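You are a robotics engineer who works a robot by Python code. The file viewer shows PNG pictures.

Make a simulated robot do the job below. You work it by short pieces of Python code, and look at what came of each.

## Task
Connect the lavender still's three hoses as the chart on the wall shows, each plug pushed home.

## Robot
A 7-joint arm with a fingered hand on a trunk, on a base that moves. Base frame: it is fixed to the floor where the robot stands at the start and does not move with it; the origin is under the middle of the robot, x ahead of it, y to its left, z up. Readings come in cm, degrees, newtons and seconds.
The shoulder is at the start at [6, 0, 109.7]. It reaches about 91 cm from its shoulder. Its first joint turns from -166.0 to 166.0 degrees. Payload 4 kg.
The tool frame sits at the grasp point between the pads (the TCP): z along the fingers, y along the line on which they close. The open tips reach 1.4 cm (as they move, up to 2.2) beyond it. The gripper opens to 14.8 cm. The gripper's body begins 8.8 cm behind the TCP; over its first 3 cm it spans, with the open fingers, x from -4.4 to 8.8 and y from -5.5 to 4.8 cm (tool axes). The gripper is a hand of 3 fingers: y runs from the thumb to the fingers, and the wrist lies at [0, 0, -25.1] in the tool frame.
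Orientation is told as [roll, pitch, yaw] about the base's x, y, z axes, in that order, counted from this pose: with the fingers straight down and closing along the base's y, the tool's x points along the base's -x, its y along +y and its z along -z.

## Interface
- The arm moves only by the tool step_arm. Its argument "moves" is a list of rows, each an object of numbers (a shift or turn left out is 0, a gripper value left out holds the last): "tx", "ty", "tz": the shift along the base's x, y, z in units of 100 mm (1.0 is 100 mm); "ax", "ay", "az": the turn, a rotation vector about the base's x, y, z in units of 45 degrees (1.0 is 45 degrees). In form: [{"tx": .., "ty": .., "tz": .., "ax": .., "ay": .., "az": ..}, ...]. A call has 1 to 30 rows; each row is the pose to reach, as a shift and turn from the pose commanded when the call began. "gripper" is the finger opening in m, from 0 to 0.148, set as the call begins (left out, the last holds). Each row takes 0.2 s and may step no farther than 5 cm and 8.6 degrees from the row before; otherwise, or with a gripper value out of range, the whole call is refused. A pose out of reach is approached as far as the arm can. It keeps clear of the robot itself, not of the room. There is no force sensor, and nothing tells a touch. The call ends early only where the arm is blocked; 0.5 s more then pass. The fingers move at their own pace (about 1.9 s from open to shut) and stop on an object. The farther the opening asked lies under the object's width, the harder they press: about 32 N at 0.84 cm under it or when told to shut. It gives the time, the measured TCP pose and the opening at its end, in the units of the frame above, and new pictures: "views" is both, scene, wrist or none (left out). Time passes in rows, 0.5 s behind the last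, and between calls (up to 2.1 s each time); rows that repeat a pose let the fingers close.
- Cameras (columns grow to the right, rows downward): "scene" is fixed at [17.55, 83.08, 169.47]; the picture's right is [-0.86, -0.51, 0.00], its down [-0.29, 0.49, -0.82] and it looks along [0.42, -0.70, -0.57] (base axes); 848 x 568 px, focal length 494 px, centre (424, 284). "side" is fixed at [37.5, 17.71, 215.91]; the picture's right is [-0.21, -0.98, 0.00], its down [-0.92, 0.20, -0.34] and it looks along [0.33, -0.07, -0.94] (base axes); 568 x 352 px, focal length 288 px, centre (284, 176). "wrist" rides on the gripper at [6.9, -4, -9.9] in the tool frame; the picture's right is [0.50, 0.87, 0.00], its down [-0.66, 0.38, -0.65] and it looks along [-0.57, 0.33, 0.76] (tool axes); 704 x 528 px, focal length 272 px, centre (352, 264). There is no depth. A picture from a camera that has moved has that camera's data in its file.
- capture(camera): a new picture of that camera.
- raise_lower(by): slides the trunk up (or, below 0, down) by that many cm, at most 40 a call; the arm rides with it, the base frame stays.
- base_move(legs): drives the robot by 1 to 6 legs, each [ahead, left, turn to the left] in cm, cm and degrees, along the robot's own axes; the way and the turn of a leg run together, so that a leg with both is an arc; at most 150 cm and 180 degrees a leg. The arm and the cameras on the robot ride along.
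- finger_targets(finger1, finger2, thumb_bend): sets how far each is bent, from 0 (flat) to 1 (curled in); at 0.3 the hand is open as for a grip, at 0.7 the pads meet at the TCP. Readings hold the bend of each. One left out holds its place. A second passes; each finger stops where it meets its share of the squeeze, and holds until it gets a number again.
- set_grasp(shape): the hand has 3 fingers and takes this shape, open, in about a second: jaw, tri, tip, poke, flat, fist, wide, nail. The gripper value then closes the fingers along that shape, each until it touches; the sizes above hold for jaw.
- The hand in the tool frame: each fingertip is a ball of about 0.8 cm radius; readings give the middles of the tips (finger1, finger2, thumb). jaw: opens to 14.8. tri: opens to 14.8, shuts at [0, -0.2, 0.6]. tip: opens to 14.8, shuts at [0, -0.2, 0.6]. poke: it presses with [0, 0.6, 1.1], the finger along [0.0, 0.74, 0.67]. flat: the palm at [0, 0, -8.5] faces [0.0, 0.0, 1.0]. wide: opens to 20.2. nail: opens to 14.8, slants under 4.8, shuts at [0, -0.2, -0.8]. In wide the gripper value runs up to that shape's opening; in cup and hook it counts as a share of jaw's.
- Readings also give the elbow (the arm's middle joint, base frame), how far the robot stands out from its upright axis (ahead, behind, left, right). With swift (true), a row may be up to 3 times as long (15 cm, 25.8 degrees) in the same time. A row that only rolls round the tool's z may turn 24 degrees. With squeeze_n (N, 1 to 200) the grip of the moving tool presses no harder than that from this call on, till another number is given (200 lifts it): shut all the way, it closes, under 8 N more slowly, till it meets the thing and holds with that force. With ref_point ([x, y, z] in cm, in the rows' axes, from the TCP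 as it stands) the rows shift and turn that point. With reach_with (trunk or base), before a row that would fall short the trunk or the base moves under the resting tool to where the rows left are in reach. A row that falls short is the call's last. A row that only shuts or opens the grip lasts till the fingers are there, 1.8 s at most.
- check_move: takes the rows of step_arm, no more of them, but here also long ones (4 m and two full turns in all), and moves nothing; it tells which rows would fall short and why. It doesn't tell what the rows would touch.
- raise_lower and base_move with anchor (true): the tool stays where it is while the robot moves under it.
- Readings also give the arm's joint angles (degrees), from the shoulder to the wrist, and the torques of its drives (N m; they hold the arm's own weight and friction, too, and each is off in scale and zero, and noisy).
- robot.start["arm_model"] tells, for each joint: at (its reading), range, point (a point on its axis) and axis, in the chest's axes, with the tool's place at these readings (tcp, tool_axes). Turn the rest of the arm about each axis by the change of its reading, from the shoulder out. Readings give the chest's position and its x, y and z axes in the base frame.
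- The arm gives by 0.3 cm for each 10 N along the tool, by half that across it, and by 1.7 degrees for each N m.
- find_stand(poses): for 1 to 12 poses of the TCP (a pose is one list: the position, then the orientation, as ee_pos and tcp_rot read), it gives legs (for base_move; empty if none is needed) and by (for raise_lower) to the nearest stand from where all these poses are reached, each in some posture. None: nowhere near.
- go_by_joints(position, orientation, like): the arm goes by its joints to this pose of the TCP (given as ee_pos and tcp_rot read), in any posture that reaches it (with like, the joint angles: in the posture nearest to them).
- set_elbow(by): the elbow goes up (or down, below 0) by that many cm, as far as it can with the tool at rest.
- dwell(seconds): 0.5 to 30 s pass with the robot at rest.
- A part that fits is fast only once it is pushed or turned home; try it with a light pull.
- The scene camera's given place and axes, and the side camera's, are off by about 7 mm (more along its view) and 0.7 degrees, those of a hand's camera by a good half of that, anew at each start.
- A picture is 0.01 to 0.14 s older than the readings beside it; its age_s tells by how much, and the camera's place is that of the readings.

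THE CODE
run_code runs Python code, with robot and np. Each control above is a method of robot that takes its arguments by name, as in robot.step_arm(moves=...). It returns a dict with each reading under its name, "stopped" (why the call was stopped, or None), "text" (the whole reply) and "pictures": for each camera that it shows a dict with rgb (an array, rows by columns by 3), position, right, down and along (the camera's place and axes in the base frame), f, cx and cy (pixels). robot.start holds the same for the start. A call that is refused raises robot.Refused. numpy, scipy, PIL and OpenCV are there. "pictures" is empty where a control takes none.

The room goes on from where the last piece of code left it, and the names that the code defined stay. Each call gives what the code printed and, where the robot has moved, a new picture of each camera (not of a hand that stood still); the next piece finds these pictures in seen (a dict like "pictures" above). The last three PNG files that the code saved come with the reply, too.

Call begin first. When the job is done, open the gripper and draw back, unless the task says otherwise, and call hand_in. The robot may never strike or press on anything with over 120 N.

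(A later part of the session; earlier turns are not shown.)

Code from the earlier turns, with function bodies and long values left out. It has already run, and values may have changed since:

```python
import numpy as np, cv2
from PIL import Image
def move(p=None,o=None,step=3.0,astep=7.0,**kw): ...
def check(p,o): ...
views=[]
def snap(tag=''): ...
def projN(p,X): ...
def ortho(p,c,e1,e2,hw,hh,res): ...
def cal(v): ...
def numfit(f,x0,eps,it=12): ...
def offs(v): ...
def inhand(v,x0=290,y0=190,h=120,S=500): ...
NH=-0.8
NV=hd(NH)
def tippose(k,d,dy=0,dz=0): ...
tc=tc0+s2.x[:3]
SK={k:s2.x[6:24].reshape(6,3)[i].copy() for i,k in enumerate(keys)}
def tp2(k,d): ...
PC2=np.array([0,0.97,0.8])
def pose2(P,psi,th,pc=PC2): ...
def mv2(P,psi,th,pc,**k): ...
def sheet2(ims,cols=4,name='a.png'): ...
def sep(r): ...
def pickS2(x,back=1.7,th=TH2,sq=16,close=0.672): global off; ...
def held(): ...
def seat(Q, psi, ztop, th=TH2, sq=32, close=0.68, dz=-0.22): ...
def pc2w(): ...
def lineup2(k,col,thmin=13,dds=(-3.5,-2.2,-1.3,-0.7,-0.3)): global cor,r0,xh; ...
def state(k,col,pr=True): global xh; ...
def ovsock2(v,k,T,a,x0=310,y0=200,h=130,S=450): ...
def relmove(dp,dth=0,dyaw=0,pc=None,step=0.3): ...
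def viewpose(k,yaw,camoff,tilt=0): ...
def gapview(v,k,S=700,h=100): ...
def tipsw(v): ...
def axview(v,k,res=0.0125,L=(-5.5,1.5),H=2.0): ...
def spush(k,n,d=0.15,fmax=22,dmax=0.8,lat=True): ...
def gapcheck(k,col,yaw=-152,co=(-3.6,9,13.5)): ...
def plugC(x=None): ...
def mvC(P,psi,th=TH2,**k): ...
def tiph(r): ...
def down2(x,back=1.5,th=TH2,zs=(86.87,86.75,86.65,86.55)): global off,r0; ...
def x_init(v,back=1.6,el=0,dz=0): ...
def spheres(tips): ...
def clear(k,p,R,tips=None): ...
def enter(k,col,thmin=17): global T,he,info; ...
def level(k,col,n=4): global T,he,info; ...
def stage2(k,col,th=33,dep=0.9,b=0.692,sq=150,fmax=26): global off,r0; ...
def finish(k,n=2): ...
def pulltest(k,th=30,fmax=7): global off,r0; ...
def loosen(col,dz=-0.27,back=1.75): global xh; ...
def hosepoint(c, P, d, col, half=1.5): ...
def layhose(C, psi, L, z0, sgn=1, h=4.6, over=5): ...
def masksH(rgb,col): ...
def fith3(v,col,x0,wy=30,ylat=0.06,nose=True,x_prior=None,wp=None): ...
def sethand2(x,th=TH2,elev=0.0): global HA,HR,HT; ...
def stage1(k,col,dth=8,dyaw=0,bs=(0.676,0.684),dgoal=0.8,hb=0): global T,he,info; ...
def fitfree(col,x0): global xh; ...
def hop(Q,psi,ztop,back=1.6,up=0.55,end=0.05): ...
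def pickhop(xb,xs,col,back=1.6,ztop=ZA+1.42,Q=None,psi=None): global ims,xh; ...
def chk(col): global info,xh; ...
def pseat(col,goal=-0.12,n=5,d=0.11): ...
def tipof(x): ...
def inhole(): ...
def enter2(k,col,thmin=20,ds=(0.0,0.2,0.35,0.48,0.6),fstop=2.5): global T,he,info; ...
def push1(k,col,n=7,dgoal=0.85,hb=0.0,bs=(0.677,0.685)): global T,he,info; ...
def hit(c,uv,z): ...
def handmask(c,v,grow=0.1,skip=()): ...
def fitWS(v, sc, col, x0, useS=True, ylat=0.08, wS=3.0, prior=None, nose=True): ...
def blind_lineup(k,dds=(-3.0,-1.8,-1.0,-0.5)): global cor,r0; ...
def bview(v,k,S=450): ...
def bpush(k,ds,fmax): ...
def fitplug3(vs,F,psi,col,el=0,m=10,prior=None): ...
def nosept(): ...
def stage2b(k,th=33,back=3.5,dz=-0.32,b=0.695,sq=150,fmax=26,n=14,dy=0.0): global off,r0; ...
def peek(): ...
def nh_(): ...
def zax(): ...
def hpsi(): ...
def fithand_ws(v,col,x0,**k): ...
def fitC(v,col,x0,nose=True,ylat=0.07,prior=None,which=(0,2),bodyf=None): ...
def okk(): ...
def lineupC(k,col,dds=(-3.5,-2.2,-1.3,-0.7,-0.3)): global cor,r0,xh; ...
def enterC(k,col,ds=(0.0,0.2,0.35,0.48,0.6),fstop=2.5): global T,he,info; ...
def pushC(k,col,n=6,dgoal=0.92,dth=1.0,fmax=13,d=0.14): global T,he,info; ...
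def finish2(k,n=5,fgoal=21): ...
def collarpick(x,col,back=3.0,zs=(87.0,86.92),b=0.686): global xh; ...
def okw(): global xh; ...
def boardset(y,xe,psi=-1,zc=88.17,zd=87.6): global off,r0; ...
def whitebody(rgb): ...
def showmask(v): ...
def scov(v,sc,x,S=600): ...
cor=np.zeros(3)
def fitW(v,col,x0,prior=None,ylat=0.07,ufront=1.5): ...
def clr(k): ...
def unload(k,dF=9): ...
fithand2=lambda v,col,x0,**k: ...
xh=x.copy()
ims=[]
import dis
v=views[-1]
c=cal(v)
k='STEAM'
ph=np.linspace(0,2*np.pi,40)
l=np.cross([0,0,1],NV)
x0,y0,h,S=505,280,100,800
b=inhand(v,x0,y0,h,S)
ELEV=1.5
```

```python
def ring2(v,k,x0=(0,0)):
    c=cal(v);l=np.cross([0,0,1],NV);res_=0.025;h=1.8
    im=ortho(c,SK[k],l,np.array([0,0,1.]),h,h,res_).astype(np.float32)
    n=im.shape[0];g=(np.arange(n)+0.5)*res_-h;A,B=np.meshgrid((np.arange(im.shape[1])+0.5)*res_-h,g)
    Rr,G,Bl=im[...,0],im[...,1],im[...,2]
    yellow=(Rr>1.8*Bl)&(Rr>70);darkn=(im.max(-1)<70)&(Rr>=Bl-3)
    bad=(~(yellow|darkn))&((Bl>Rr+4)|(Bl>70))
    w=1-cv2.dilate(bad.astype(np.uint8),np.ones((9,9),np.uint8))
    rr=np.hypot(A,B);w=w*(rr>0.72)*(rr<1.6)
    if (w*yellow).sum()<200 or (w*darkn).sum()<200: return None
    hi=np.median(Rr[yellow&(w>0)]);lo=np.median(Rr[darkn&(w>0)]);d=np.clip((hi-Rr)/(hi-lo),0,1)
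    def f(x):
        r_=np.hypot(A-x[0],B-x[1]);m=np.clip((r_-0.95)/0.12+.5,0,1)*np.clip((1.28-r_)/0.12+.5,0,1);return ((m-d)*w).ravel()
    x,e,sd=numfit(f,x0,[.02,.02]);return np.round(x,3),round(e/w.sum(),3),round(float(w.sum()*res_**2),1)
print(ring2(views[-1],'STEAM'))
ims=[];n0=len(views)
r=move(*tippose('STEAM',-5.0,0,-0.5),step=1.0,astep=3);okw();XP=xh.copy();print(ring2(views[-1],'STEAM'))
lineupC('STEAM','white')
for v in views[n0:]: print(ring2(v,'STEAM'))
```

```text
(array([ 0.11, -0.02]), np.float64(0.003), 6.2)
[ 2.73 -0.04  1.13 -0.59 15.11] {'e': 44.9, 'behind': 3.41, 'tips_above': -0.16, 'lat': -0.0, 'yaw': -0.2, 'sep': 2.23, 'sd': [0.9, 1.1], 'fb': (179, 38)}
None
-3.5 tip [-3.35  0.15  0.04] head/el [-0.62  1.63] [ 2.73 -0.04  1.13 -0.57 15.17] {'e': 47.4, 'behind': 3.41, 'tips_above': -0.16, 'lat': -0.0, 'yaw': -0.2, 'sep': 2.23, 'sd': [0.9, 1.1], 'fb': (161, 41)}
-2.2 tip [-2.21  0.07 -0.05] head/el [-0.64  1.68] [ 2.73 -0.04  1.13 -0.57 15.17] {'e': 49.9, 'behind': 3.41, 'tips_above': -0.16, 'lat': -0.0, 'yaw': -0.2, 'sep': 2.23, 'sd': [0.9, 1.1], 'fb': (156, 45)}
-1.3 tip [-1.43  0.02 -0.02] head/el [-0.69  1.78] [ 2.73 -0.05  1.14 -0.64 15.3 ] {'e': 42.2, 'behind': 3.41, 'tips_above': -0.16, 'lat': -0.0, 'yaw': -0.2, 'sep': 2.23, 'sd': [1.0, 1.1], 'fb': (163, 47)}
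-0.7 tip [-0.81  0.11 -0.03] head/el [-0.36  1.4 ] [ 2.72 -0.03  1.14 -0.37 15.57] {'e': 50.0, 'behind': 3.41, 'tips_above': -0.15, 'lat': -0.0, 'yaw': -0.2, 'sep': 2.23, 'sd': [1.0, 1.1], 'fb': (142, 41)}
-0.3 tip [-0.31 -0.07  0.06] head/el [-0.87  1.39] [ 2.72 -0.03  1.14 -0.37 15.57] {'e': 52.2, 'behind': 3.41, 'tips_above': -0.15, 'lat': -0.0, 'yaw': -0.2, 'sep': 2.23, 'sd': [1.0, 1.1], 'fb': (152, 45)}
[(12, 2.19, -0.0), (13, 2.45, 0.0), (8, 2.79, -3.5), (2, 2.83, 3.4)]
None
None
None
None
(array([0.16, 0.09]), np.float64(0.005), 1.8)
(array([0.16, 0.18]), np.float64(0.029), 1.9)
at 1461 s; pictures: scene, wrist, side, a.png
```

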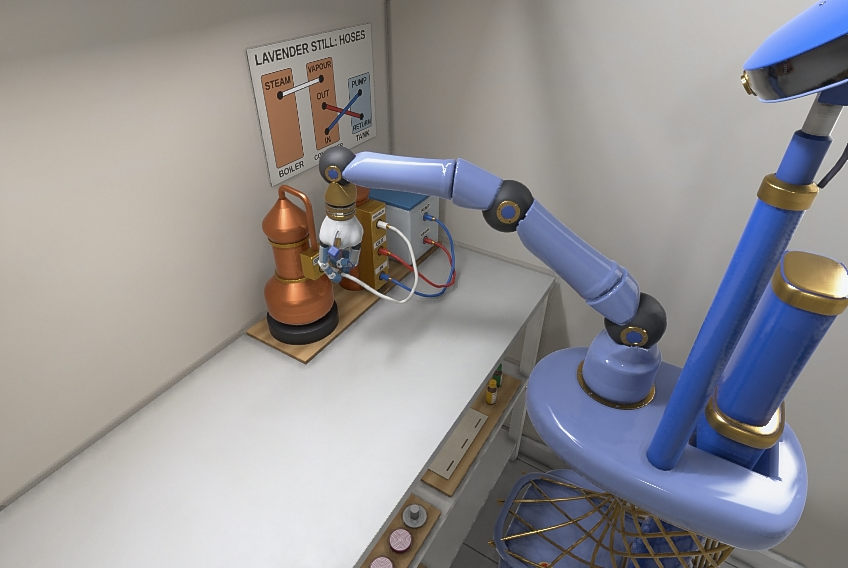

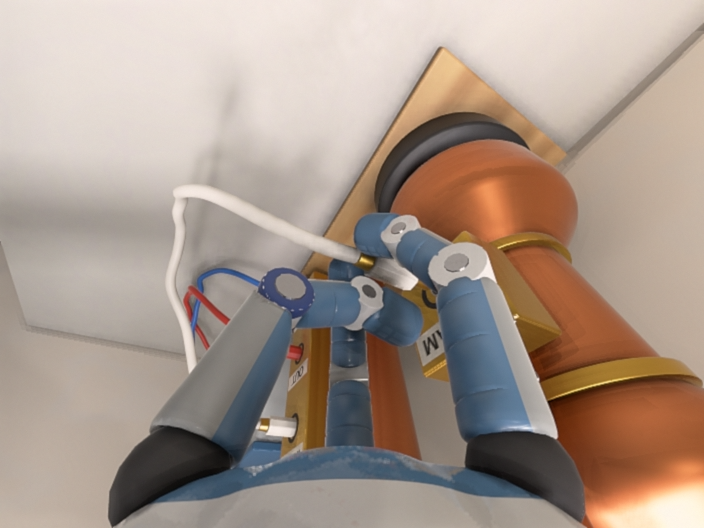

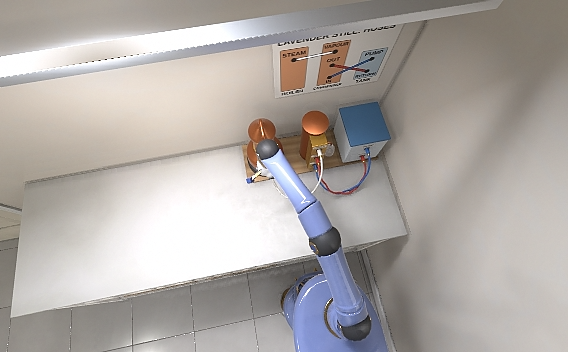

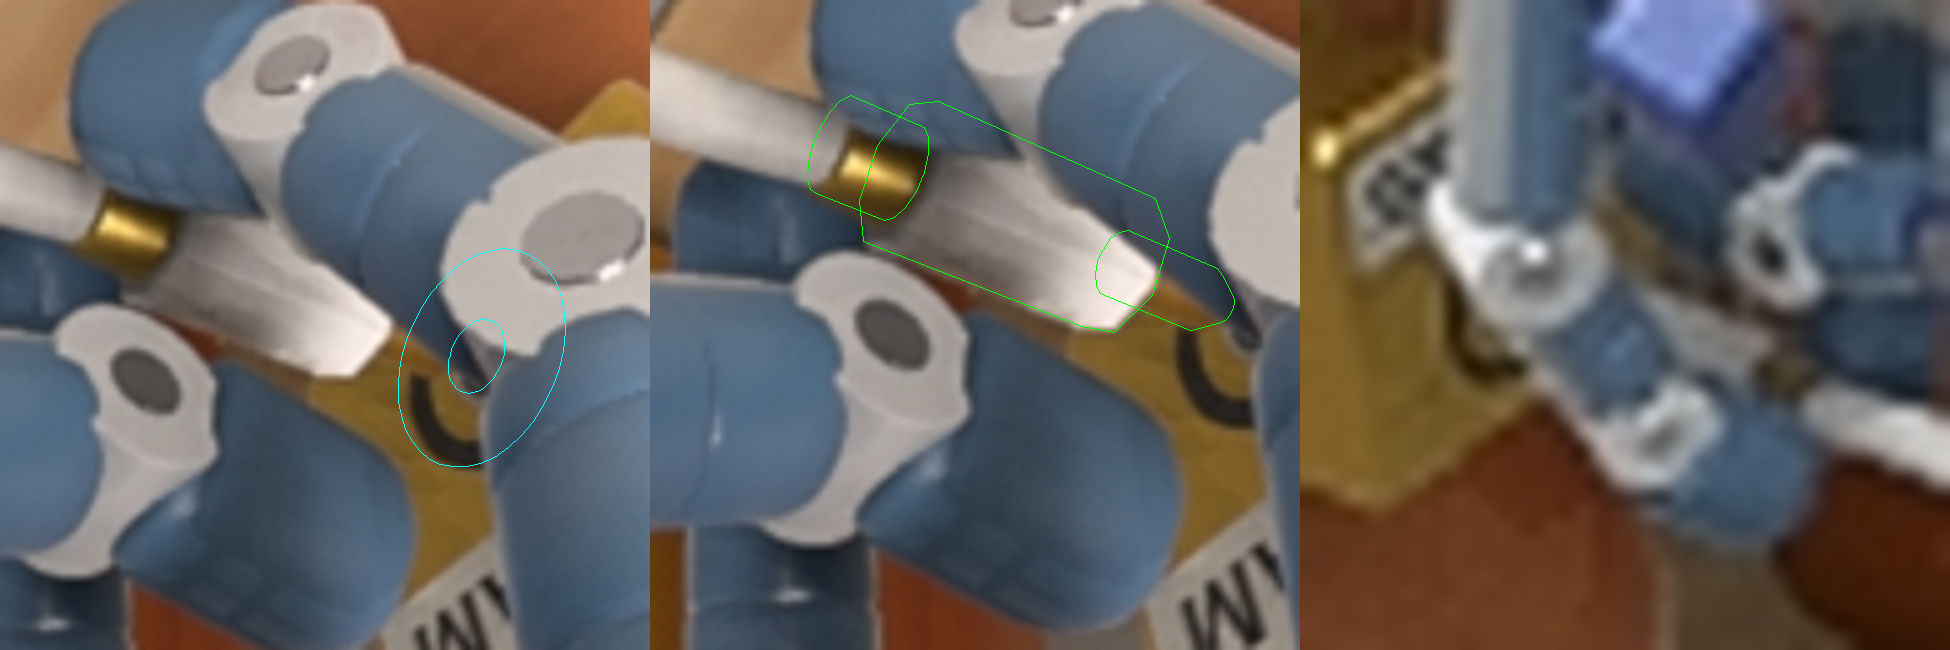

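```python
k='STEAM';n1=len(views);RV=[views[n0-1]]
for d,dy,dz in [(-0.8,1.2,-1.0),(-0.8,0.9,-1.5),(-1.2,1.6,-1.4),(-1.5,0.5,-2.2),(-2.0,-4.5,-2.0),(-1.2,-5.0,-1.0),(-4,-3,-3)]:
    p,R=tp2(k,d);r=move(p+[0,dy,dz],R,step=1.0);v=snap();RV.append(v);c=cal(v)
    print((d,dy,dz),np.round(c['tp']+c['tR']@tc-SK[k],1),ring2(v,k),offs(v),r['stopped'])
def ringim(v,k,S=300):
    c=cal(v);u=projN(c,SK[k][None])[0];x0,y0,h=int(u[0]-40),int(u[1]-40),80;b=inhand(v,x0,y0,h,S)
    for rad in (0.45,1.3):
        Q=SK[k]+rad*(np.cos(ph)[:,None]*l+np.sin(ph)[:,None]*np.array([0,0,1.]))
        uv=(projN(c,Q)-[x0,y0])*S/h-0.5;cv2.polylines(b,[uv.round().astype(np.int32)],True,(0,255,255),1)
    return b
I=[ringim(v,k) for v in RV];Image.fromarray(np.vstack([np.hstack(I[:4]),np.hstack(I[4:])])).save('/tmp/a.png')
```

```text
(-0.8, 1.2, -1.0) [-10.8   8.7   9.1] (array([0.28, 0.03]), np.float64(0.005), 2.3) [ 0.08  0.16 -0.1 ] None
(-0.8, 0.9, -1.5) [-10.8   8.3   8.7] (array([0.22, 0.14]), np.float64(0.002), 2.4) [0.09 0.1  0.05] None
(-1.2, 1.6, -1.4) [-11.3   9.    8.8] (array([0.12, 0.09]), np.float64(0.003), 2.5) [0.03 0.09 0.05] None
(-1.5, 0.5, -2.2) [-11.5   8.    8. ] None [0.06 0.18 0.03] None
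(-2.0, -4.5, -2.0) [-12.    3.    8.2] (array([0.16, 0.07]), np.float64(0.005), 6.3) [0.09 0.2  0.02] None
(-1.2, -5.0, -1.0) [-11.2   2.3   9.2] (array([0.12, 0.13]), np.float64(0.004), 6.3) [0.06 0.03 0.07] None
(-4, -3, -3) [-13.9   4.6   7.2] (array([0.2 , 0.12]), np.float64(0.006), 6.0) [0.16 0.2  0.04] None
at 1468 s; pictures: scene, wrist, side, a.png
```

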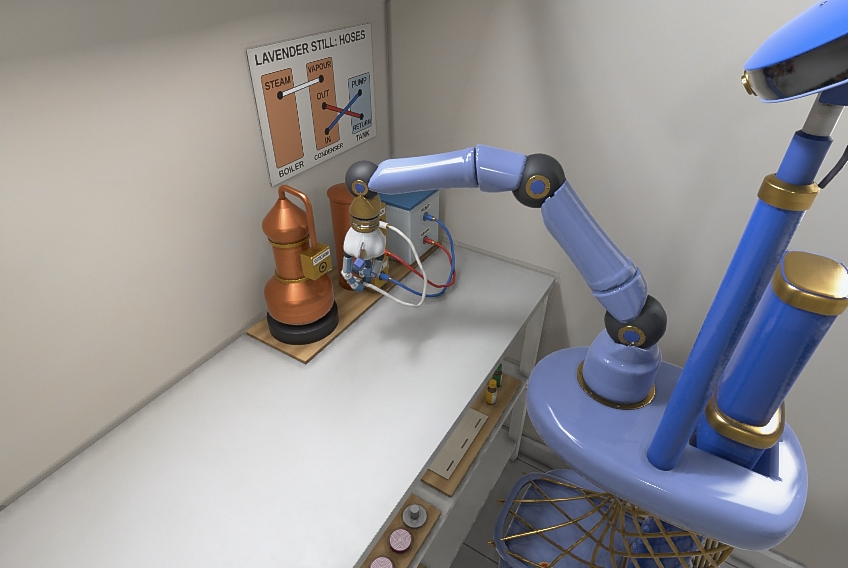

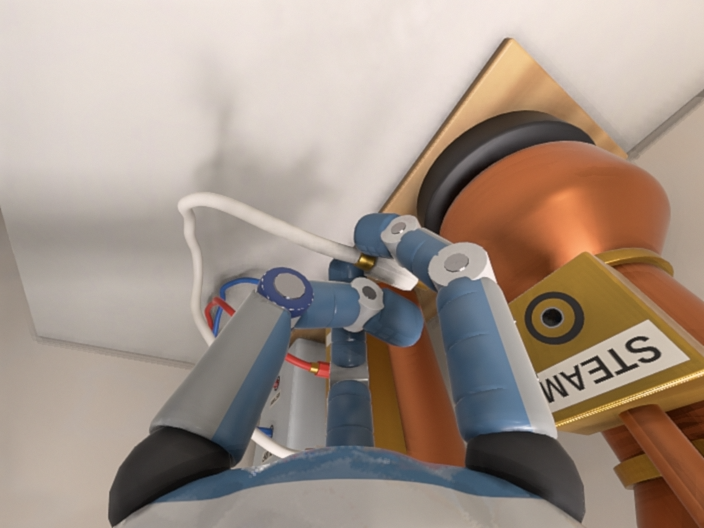

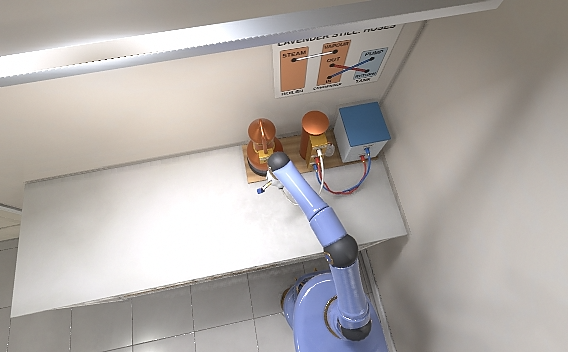

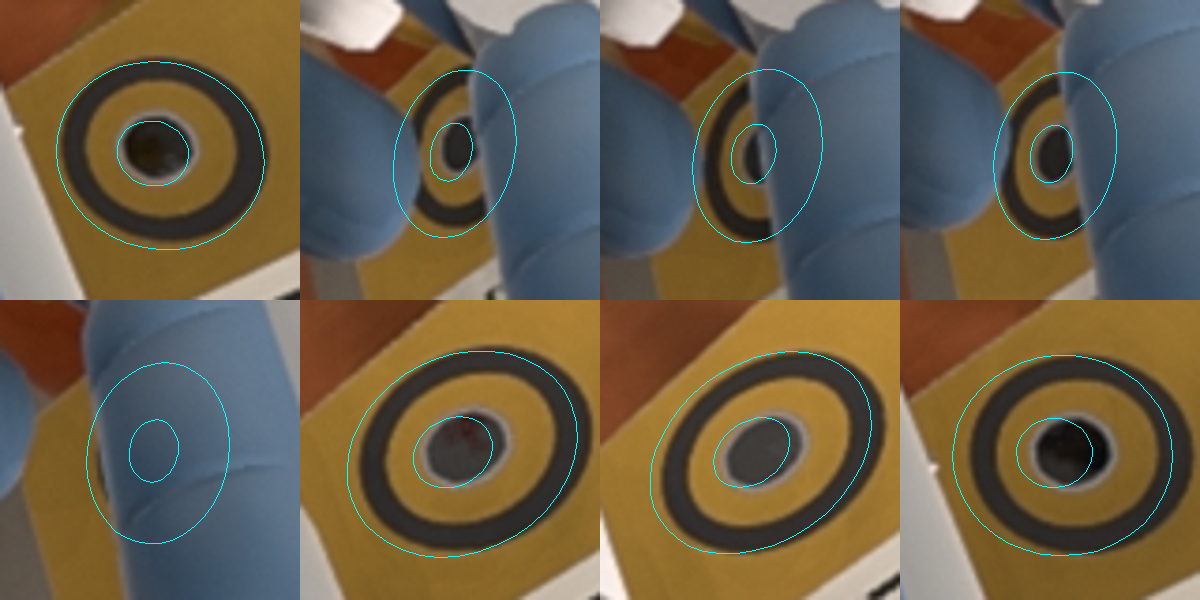

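```python
SK['STEAM']=SK['STEAM']+np.array([0.09,0.12,0.03])
ims=[];n0=len(views)
r=move(*tp2(k,-3.5),step=1.0);okw();XP=xh.copy()
lineupC('STEAM','white',dds=(-2.2,-1.3,-0.9,-0.6,-0.3))
for v in views[n0:]: print(ring2(v,'STEAM'))
print(cor)
```

```text
[ 2.72 -0.04  1.17 -0.49 15.73] {'e': 49.0, 'behind': 3.41, 'tips_above': -0.16, 'lat': -0.0, 'yaw': -0.2, 'sep': 2.23, 'sd': [0.9, 1.1], 'fb': (157, 41)}
-2.2 tip [-2.2   0.06 -0.08] head/el [-1.01  1.6 ] [ 2.73 -0.04  1.16 -0.55 15.75] {'e': 50.1, 'behind': 3.42, 'tips_above': -0.15, 'lat': -0.0, 'yaw': -0.2, 'sep': 2.23, 'sd': [0.9, 1.1], 'fb': (164, 52)}
-1.3 tip [-1.25  0.03  0.06] head/el [-1.23  1.7 ] [ 2.73 -0.05  1.16 -0.79 15.87] {'e': 47.8, 'behind': 3.42, 'tips_above': -0.14, 'lat': -0.0, 'yaw': -0.2, 'sep': 2.23, 'sd': [0.9, 1.1], 'fb': (146, 47)}
-0.9 tip [-0.8  -0.03  0.06] head/el [-0.86  1.42] [ 2.73 -0.06  1.17 -0.92 16.  ] {'e': 40.3, 'behind': 3.42, 'tips_above': -0.15, 'lat': -0.0, 'yaw': -0.2, 'sep': 2.23, 'sd': [1.0, 1.2], 'fb': (149, 42)}
-0.6 tip [-0.66  0.05 -0.01] head/el [-0.98  1.29] [ 2.73 -0.07  1.17 -1.04 15.89] {'e': 37.5, 'behind': 3.42, 'tips_above': -0.15, 'lat': -0.0, 'yaw': -0.2, 'sep': 2.23, 'sd': [0.9, 1.1], 'fb': (144, 41)}
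-0.3 tip [-0.29 -0.02 -0.12] head/el [-1.11  1.37] [ 2.73 -0.07  1.17 -1.19 15.95] {'e': 38.9, 'behind': 3.42, 'tips_above': -0.15, 'lat': -0.0, 'yaw': -0.2, 'sep': 2.23, 'sd': [0.9, 1.1], 'fb': (146, 45)}
[(12, 2.16, 0.1), (13, 2.39, 0.1), (8, 2.73, -3.4), (2, 2.84, 3.5)]
None
None
(array([ 0.03, -0.01]), np.float64(0.006), 1.0)
(array([0.01, 0.04]), np.float64(0.021), 1.6)
(array([ 0.  , -0.07]), np.float64(0.042), 1.9)
(array([ 0.02, -0.06]), np.float64(0.05), 2.0)
[-0.06 -0.08  0.04]
at 1473 s; pictures: scene, wrist, side, a.png
```

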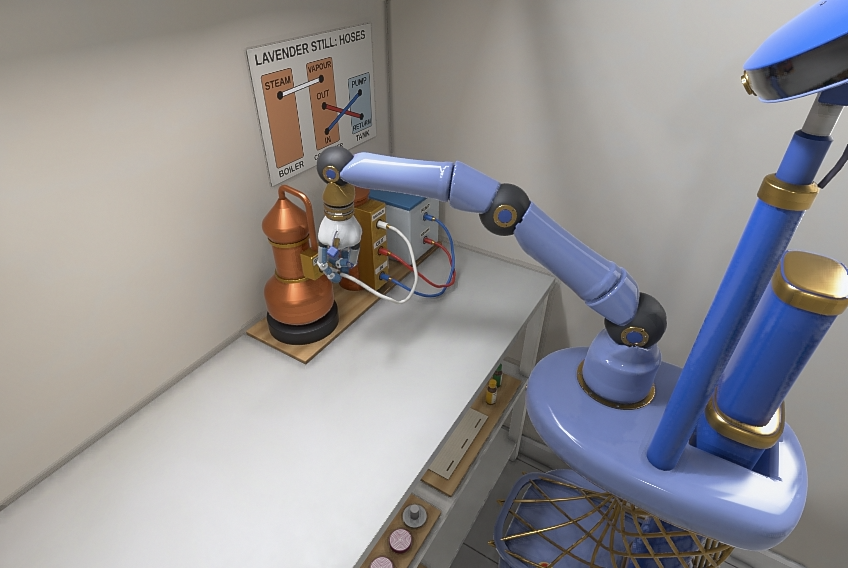

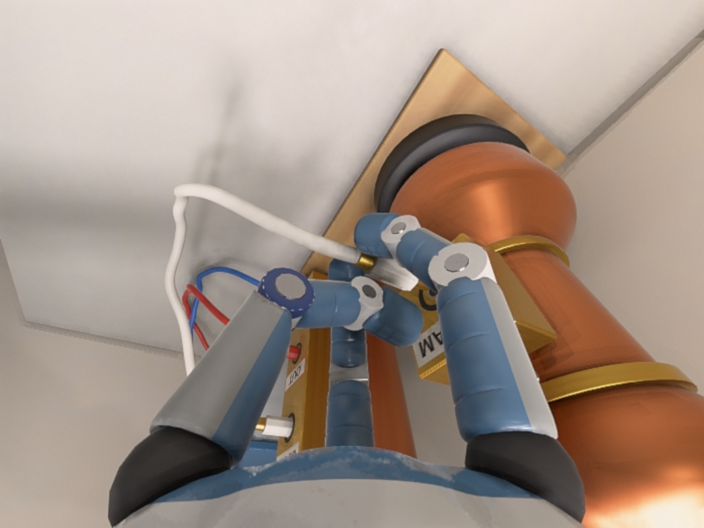

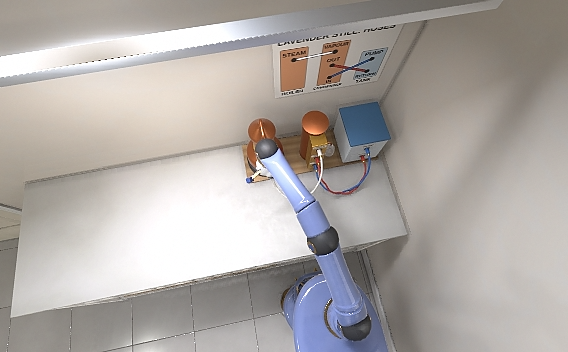

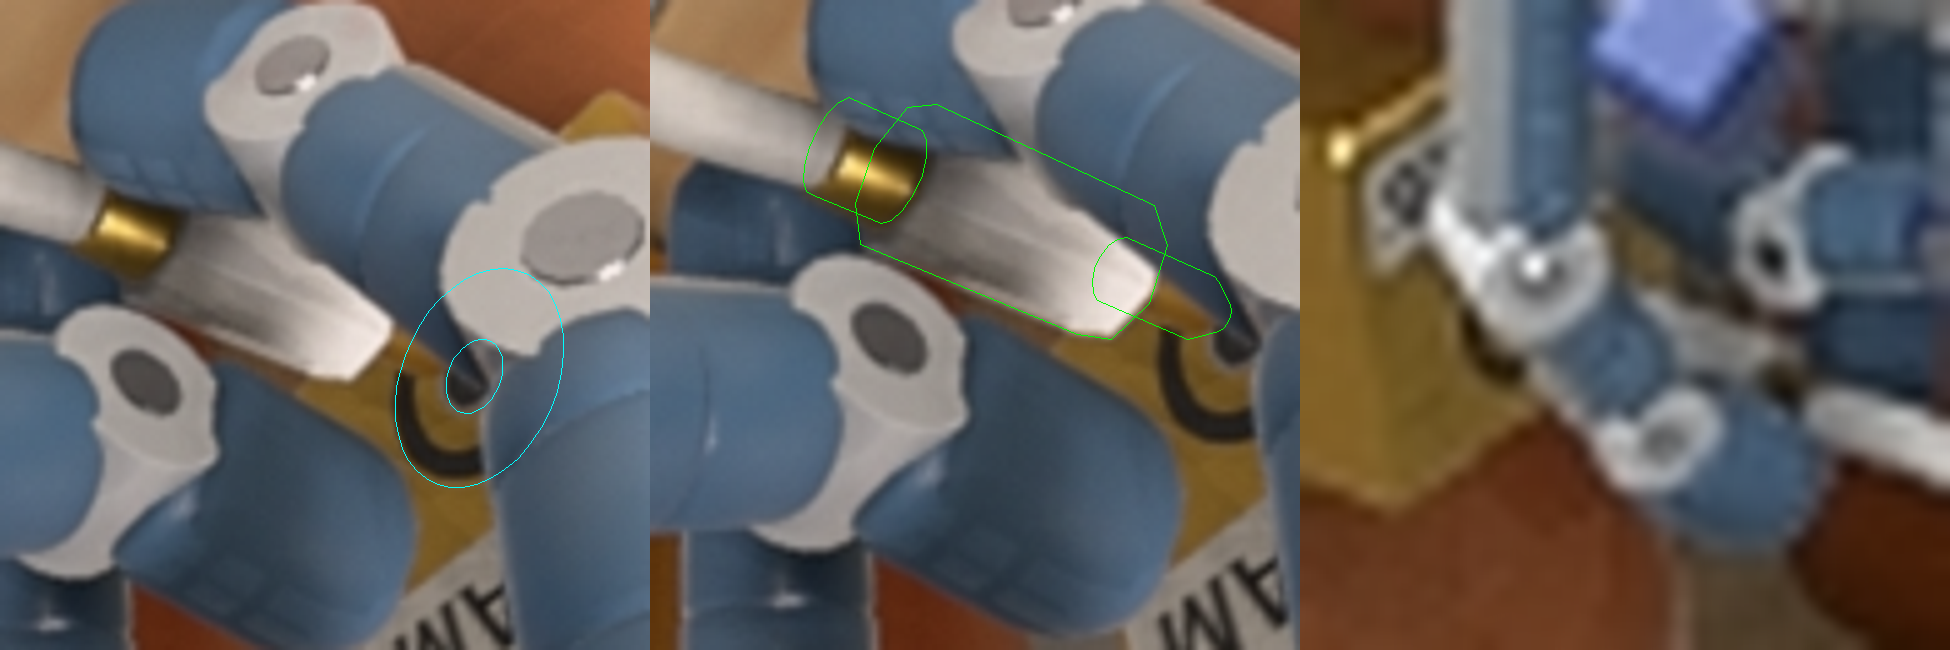

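```python
ims=[];XP=xh.copy()
enterC('STEAM','white')
Image.fromarray(np.hstack(ims[-4:])).save('/tmp/a.png')
```

```text
0.0 [[1.11, 0.51, 0.56], [-1.12, 0.5, 0.57]]
  tip [ 0.08  0.01 -0.02] head/el [-0.62  1.24] {'e': 35.6, 'behind': 3.42, 'tips_above': -0.15, 'lat': -0.0, 'yaw': -0.2, 'sep': 2.23, 'sd': [0.9, 1.1], 'fb': (143, 38)} F [-0.94 -0.5   0.29]
0.2 [[1.11, 0.51, 0.56], [-1.12, 0.5, 0.57]]
  tip [0.24 0.09 0.09] head/el [-0.63  1.31] {'e': 35.2, 'behind': 3.42, 'tips_above': -0.15, 'lat': -0.0, 'yaw': -0.2, 'sep': 2.23, 'sd': [0.9, 1.2], 'fb': (136, 35)} F [-0.25 -0.43 -0.42]
0.35 [[1.11, 0.51, 0.56], [-1.12, 0.5, 0.57]]
  tip [0.26 0.1  0.04] head/el [-0.63  1.3 ] {'e': 39.1, 'behind': 3.42, 'tips_above': -0.15, 'lat': -0.0, 'yaw': -0.2, 'sep': 2.23, 'sd': [0.9, 1.2], 'fb': (139, 38)} F [-0.37 -0.36 -0.06]
0.48 [[1.11, 0.51, 0.56], [-1.12, 0.5, 0.57]]
  tip [ 0.41 -0.16 -0.08] head/el [-3.44  0.66] {'e': 51.7, 'behind': 3.39, 'tips_above': -0.17, 'lat': -0.0, 'yaw': -0.2, 'sep': 2.23, 'sd': [0.9, 1.1], 'fb': (153, 47)} F [-0.11 -0.34  0.63]
0.6 [[1.11, 0.51, 0.56], [-1.12, 0.43, 0.63]]
  tip [ 0.45 -0.09 -0.17] head/el [-3.29  0.84] {'e': 43.6, 'behind': 3.37, 'tips_above': -0.21, 'lat': -0.0, 'yaw': -1.4, 'sep': 2.23, 'sd': [0.8, 1.0], 'fb': (125, 33)} F [ 1.59 -0.27  0.55]
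at 1476 s; pictures: scene, wrist, side, a.png
```

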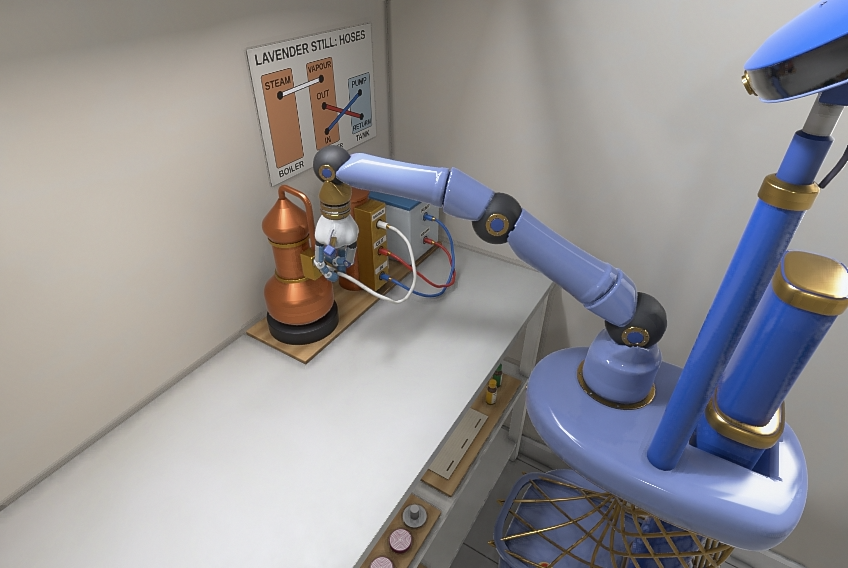

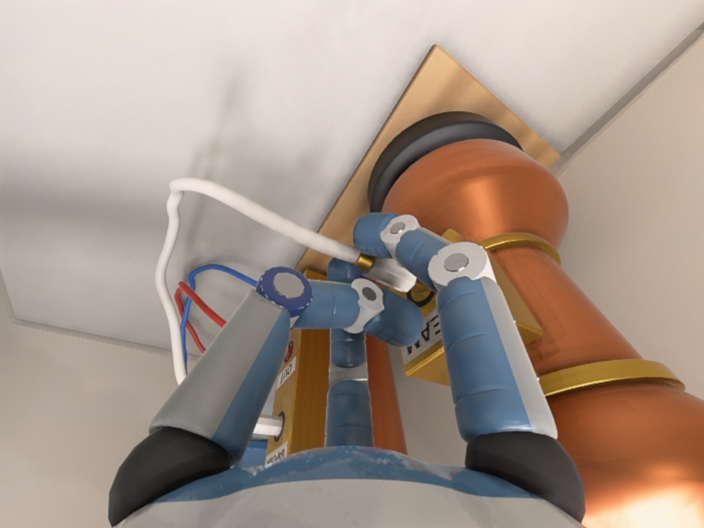

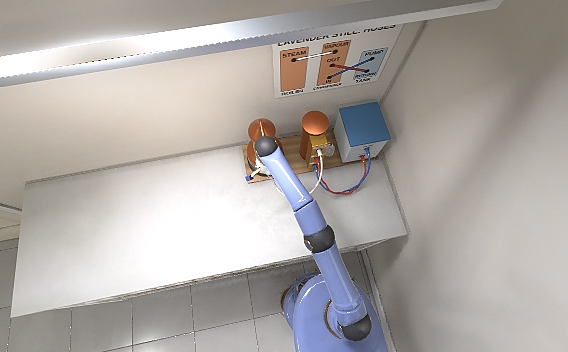

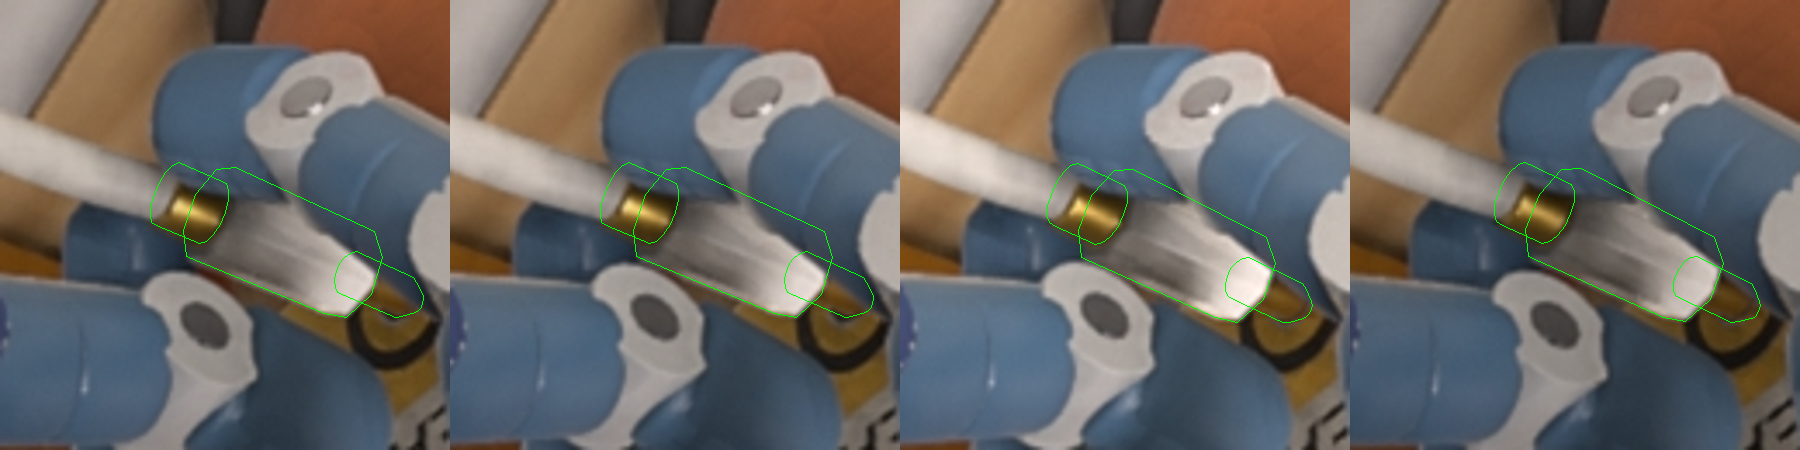

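```python
ims=[]
ok=pushC('STEAM','white',n=9,dgoal=1.1,dth=1.2,fmax=9.5);print(ok)
Image.fromarray(np.hstack(ims[-4:])).save('/tmp/a.png')
```

```text
tip [ 0.57 -0.23 -0.06] head/el [-3.39  0.77] {'e': 39.3, 'behind': 3.34, 'tips_above': -0.21, 'lat': -0.0, 'yaw': 0.2, 'sep': 2.2, 'sd': [0.8, 1.0], 'fb': (130, 38)} F [ 2.42 -0.55  0.19]
    [ 2.6  -0.25  1.07 -4.03 14.25] [[1.08, 0.45, 0.54], [-1.12, 0.43, 0.63]] [(12, 1.23, 0.1), (13, 1.6, 0.0)]
  tip [ 0.66 -0.2  -0.  ] head/el [-2.05 -0.66] {'e': 23.2, 'behind': 3.34, 'tips_above': -0.28, 'lat': -0.0, 'yaw': 0.3, 'sep': 2.17, 'sd': [0.9, 1.0], 'fb': (132, 36)} F [ 4.01 -0.26  0.59]
    [ 2.56 -0.17  0.93 -2.66 11.62] [[1.07, 0.35, 0.57], [-1.1, 0.33, 0.67]] [(12, 1.13, -0.0), (13, 1.64, -0.0)]
  tip [ 0.68 -0.15 -0.03] head/el [-1.23 -0.45] {'e': 13.7, 'behind': 3.33, 'tips_above': -0.2, 'lat': -0.0, 'yaw': -0.7, 'sep': 2.18, 'sd': [0.9, 1.0], 'fb': (146, 35)} F [ 3.61 -0.23  0.32]
    [ 2.56 -0.13  0.89 -1.83 10.87] [[1.07, 0.35, 0.57], [-1.11, 0.34, 0.51]] [(12, 1.18, -0.0), (8, 1.83, -3.5)]
  tip [ 0.64 -0.12 -0.01] head/el [-1.26 -0.57] {'e': 14.0, 'behind': 3.36, 'tips_above': -0.27, 'lat': -0.0, 'yaw': 2.1, 'sep': 2.2, 'sd': [0.9, 1.0], 'fb': (136, 33)} F [ 7.23  0.92 -0.71]
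    [ 2.44 -0.11  0.82 -1.9   9.37] [[1.1, 0.15, 0.54], [-1.1, 0.23, 0.55]] [(12, 1.18, 0.0), (8, 1.88, -3.5)]
  tip [ 0.65 -0.12 -0.04] head/el [-1.98 -0.93] {'e': 14.6, 'behind': 3.35, 'tips_above': -0.27, 'lat': -0.0, 'yaw': 2.1, 'sep': 2.2, 'sd': [0.9, 1.0], 'fb': (147, 35)} F [ 5.85 -0.11 -1.03]
    [ 2.45 -0.15  0.74 -2.62  7.97] [[1.1, 0.15, 0.54], [-1.1, 0.23, 0.55]] [(12, 1.24, 0.1), (8, 1.95, -3.4)]
  tip [ 0.92 -0.19 -0.01] head/el [-1.15 -0.98] {'e': 12.1, 'behind': 3.36, 'tips_above': -0.28, 'lat': -0.0, 'yaw': 2.1, 'sep': 2.2, 'sd': [0.9, 1.0], 'fb': (132, 26)} F [ 5.61  0.02 -0.77]
    [ 2.48 -0.11  0.68 -1.78  6.9 ] [[1.1, 0.15, 0.54], [-1.1, 0.23, 0.55]] [(12, 1.07, -0.1), (8, 1.78, -3.5)]
  tip [ 0.97 -0.22  0.08] head/el [-1.14 -0.45] {'e': 10.5, 'behind': 3.3, 'tips_above': -0.28, 'lat': -0.0, 'yaw': 2.1, 'sep': 2.2, 'sd': [0.9, 1.0], 'fb': (159, 31)} F [ 7.87  0.27 -0.72]
    [ 2.43 -0.08  0.63 -1.38  6.08] [[1.1, 0.15, 0.54], [-1.1, 0.23, 0.55]] [(12, 1.04, -0.1), (8, 1.75, -3.6)]
  tip [ 0.95 -0.08 -0.03] head/el [-0.42  0.56] {'e': 10.3, 'behind': 3.25, 'tips_above': -0.29, 'lat': -0.0, 'yaw': 2.1, 'sep': 2.2, 'sd': [1.0, 1.1], 'fb': (159, 27)} F [ 8.47  0.32 -1.16]
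    [ 2.38 -0.05  0.62 -0.8   5.66] [[1.1, 0.15, 0.54], [-1.1, 0.23, 0.55]] [(12, 1.09, -0.0), (8, 1.8, -3.5)]
  tip [ 1.01 -0.15 -0.02] head/el [-0.94 -1.45] {'e': 10.4, 'behind': 3.27, 'tips_above': -0.25, 'lat': -0.0, 'yaw': 1.3, 'sep': 2.22, 'sd': [1.0, 1.0], 'fb': (169, 31)} F [11.57  1.   -1.77]
    [ 2.32 -0.1   0.42 -1.42  2.66] [[1.09, 0.08, 0.46], [-1.13, 0.11, 0.53]] [(12, 1.04, -0.0), (8, 1.81, -3.5)]
True
at 1483 s; pictures: scene, wrist, side, a.png
```

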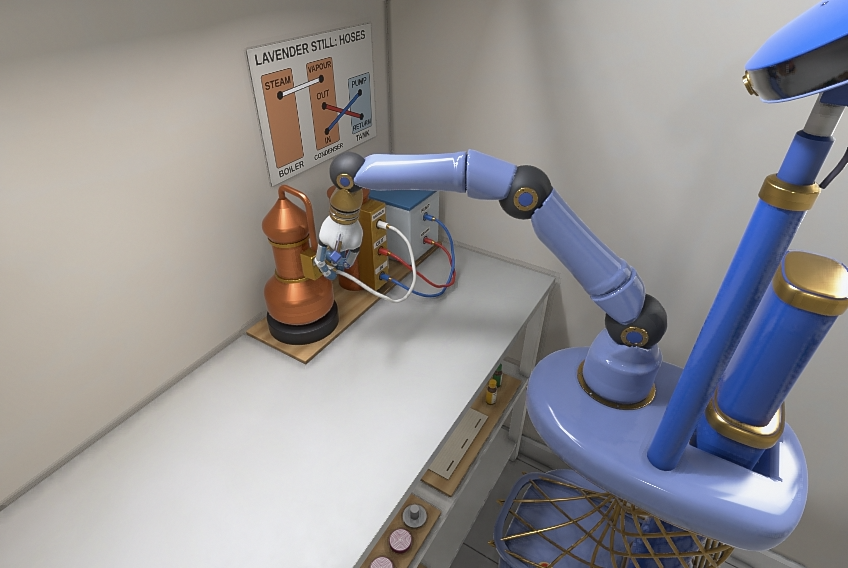

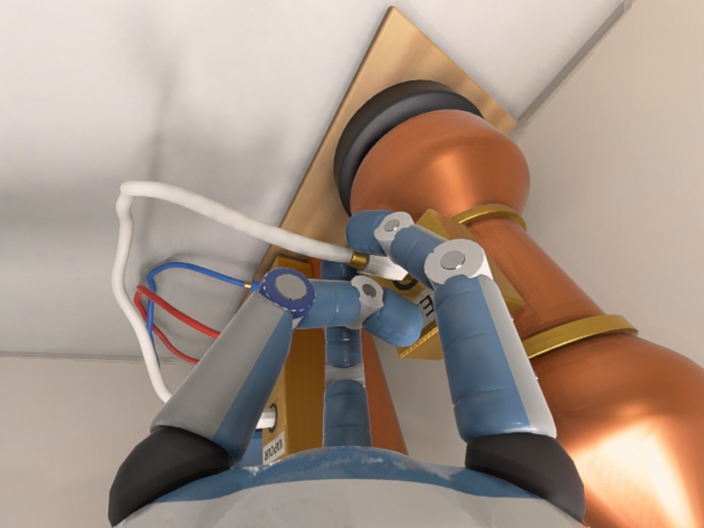

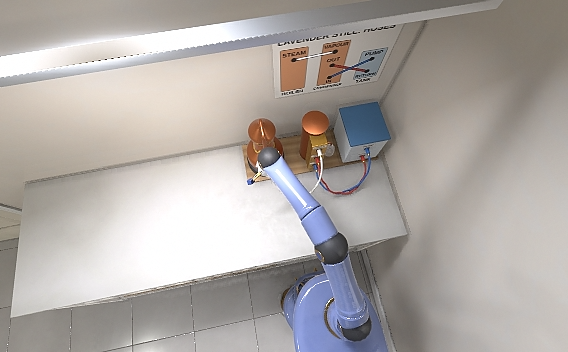

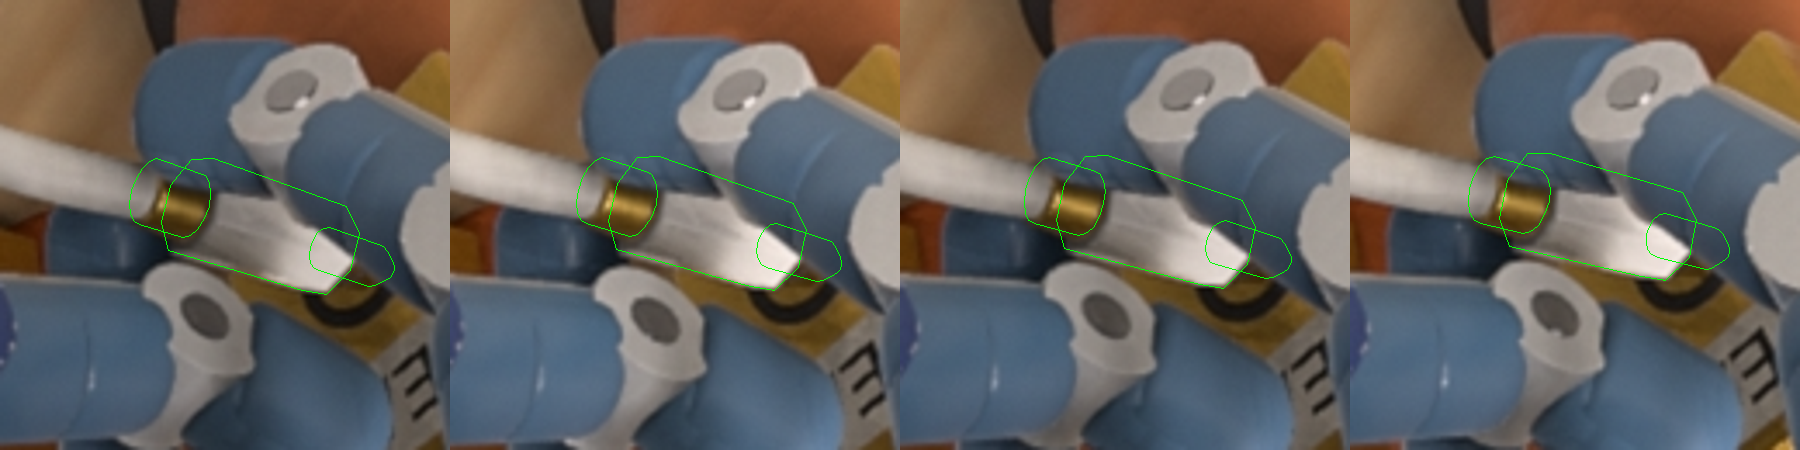

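```python
ims=[]
v=unload('STEAM')
T,he,info=state('STEAM','white')
print(tipsw(views[-1])-SK['STEAM'])
Image.fromarray(np.hstack([ims[-1],inhand(v,310,200,130,450)])).save('/tmp/a.png')
```

```text
[ 8.29  0.79 -2.54]
[ 5.61 -0.35 -1.72]
[ 6.42  0.79 -2.41]
[ 4.61  1.03 -2.03]
[[1.84, 1.06, 0.62], [-1.77, 1.0, 0.61]] [ 3.36  0.74 -2.89] [(12, 1.78, -0.0), (7, 1.91, -3.1), (1, 1.98, 3.1), (10, 2.01, -3.4)]
  tip [0.86 0.07 0.01] head/el [ 0.43 -0.86] {'e': 38.6, 'behind': 2.91, 'tips_above': -0.32, 'lat': 0.02, 'yaw': -1.0, 'sep': 3.61, 'sd': [0.6, 0.8], 'fb': (219, 33)} F [ 3.36  0.74 -2.89]
[[-3.44  1.83 -0.24]
 [-3.48 -1.79 -0.25]]
at 1488 s; pictures: scene, wrist, side, a.png
```

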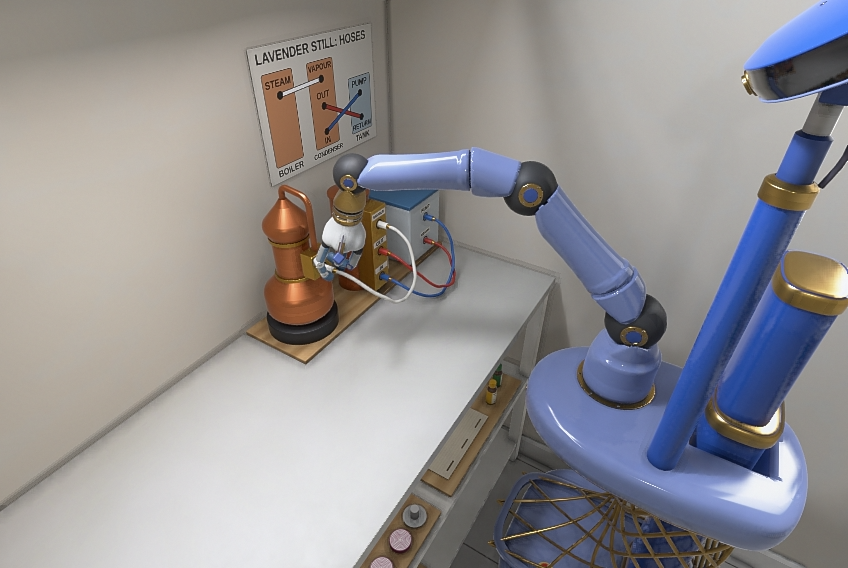

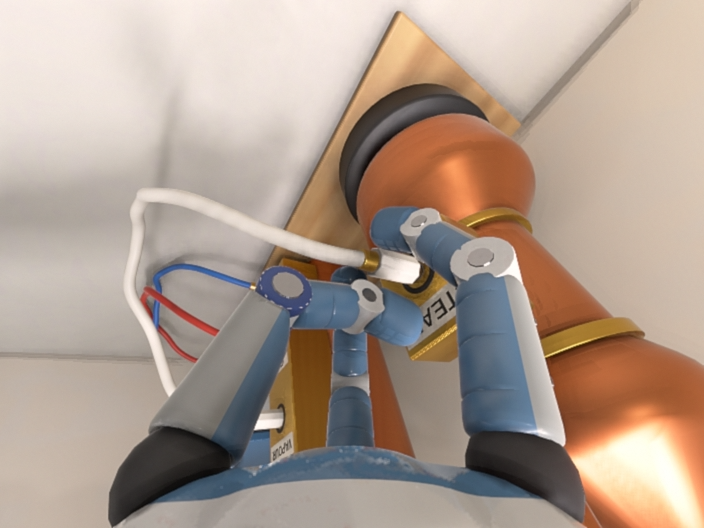

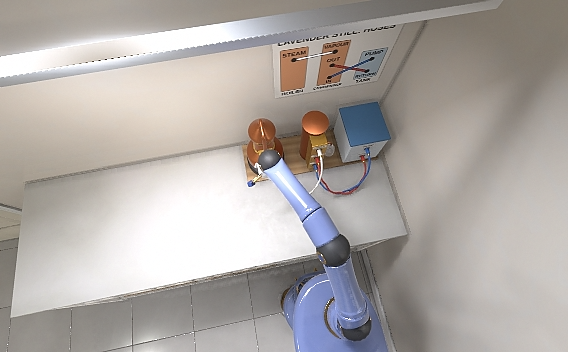

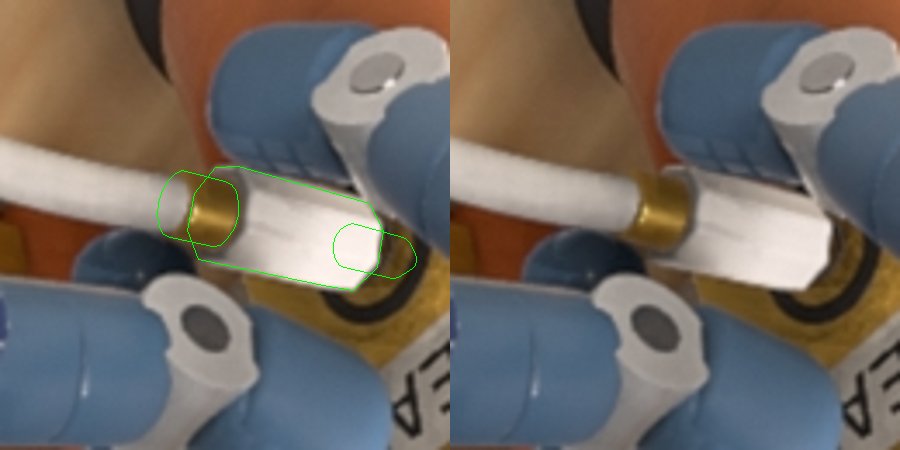

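```python
vs=stage2b('STEAM',back=3.45,dz=-0.22,fmax=33,n=16,dy=-0.03)
idx=np.linspace(0,len(vs)-1,4).round().astype(int)
Image.fromarray(np.hstack([inhand(vs[i],310,200,130,450) for i in idx])).save('/tmp/a.png')
```

```text
[0.67, 0.68, 0.99] [[1.15, 0.52, 0.72], [-0.92, 0.41, 0.67]] [[-3.85  1.2  -0.45]
 [-4.01 -0.87 -0.46]] [-1.39 -0.09 -1.3 ]
0 tips [-3.73 -3.88] [ 0.13 -0.5 ] sep 2.07 F [ 0.76  0.31 -0.99] lag 0.03 None
1 tips [-3.66 -3.77] [-0.11 -0.53] sep 2.27 F [ 3.47  0.01 -1.15] lag 0.00 None
2 tips [-3.58 -3.85] [ 0.03 -0.47] sep 2.2 F [ 4.71 -0.03 -0.55] lag 0.08 None
3 tips [-3.69 -3.71] [-0.   -0.17] sep 2.11 F [10.54  0.34  0.7 ] lag 0.37 None
4 tips [-3.27 -3.48] [-0.07 -0.21] sep 2.1 F [16.13  0.28  1.01] lag 0.45 None
5 tips [-3.5  -3.59] [ 0.01 -0.38] sep 2.21 F [ 4.55 -0.92 -3.32] lag 0.10 None
6 tips [-3.34 -3.46] [-0.09 -0.29] sep 1.96 F [15.94  0.02  1.18] lag 0.51 None
7 tips [-2.9  -3.02] [-0.1  -0.21] sep 2.07 F [15.51 -0.7   0.82] lag 0.38 None
8 tips [-3.   -2.99] [-0.09 -0.25] sep 2.09 F [17.06 -0.87  0.49] lag 0.51 None
9 tips [-3.1  -3.03] [ 0.09 -0.46] sep 2.28 F [ 7.75  1.01 -0.58] lag 0.21 None
10 tips [-2.89 -2.99] [-0.05 -0.39] sep 2.23 F [12.76 -1.67  1.51] lag 0.38 None
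at 1501 s; pictures: scene, wrist, side, a.png
```

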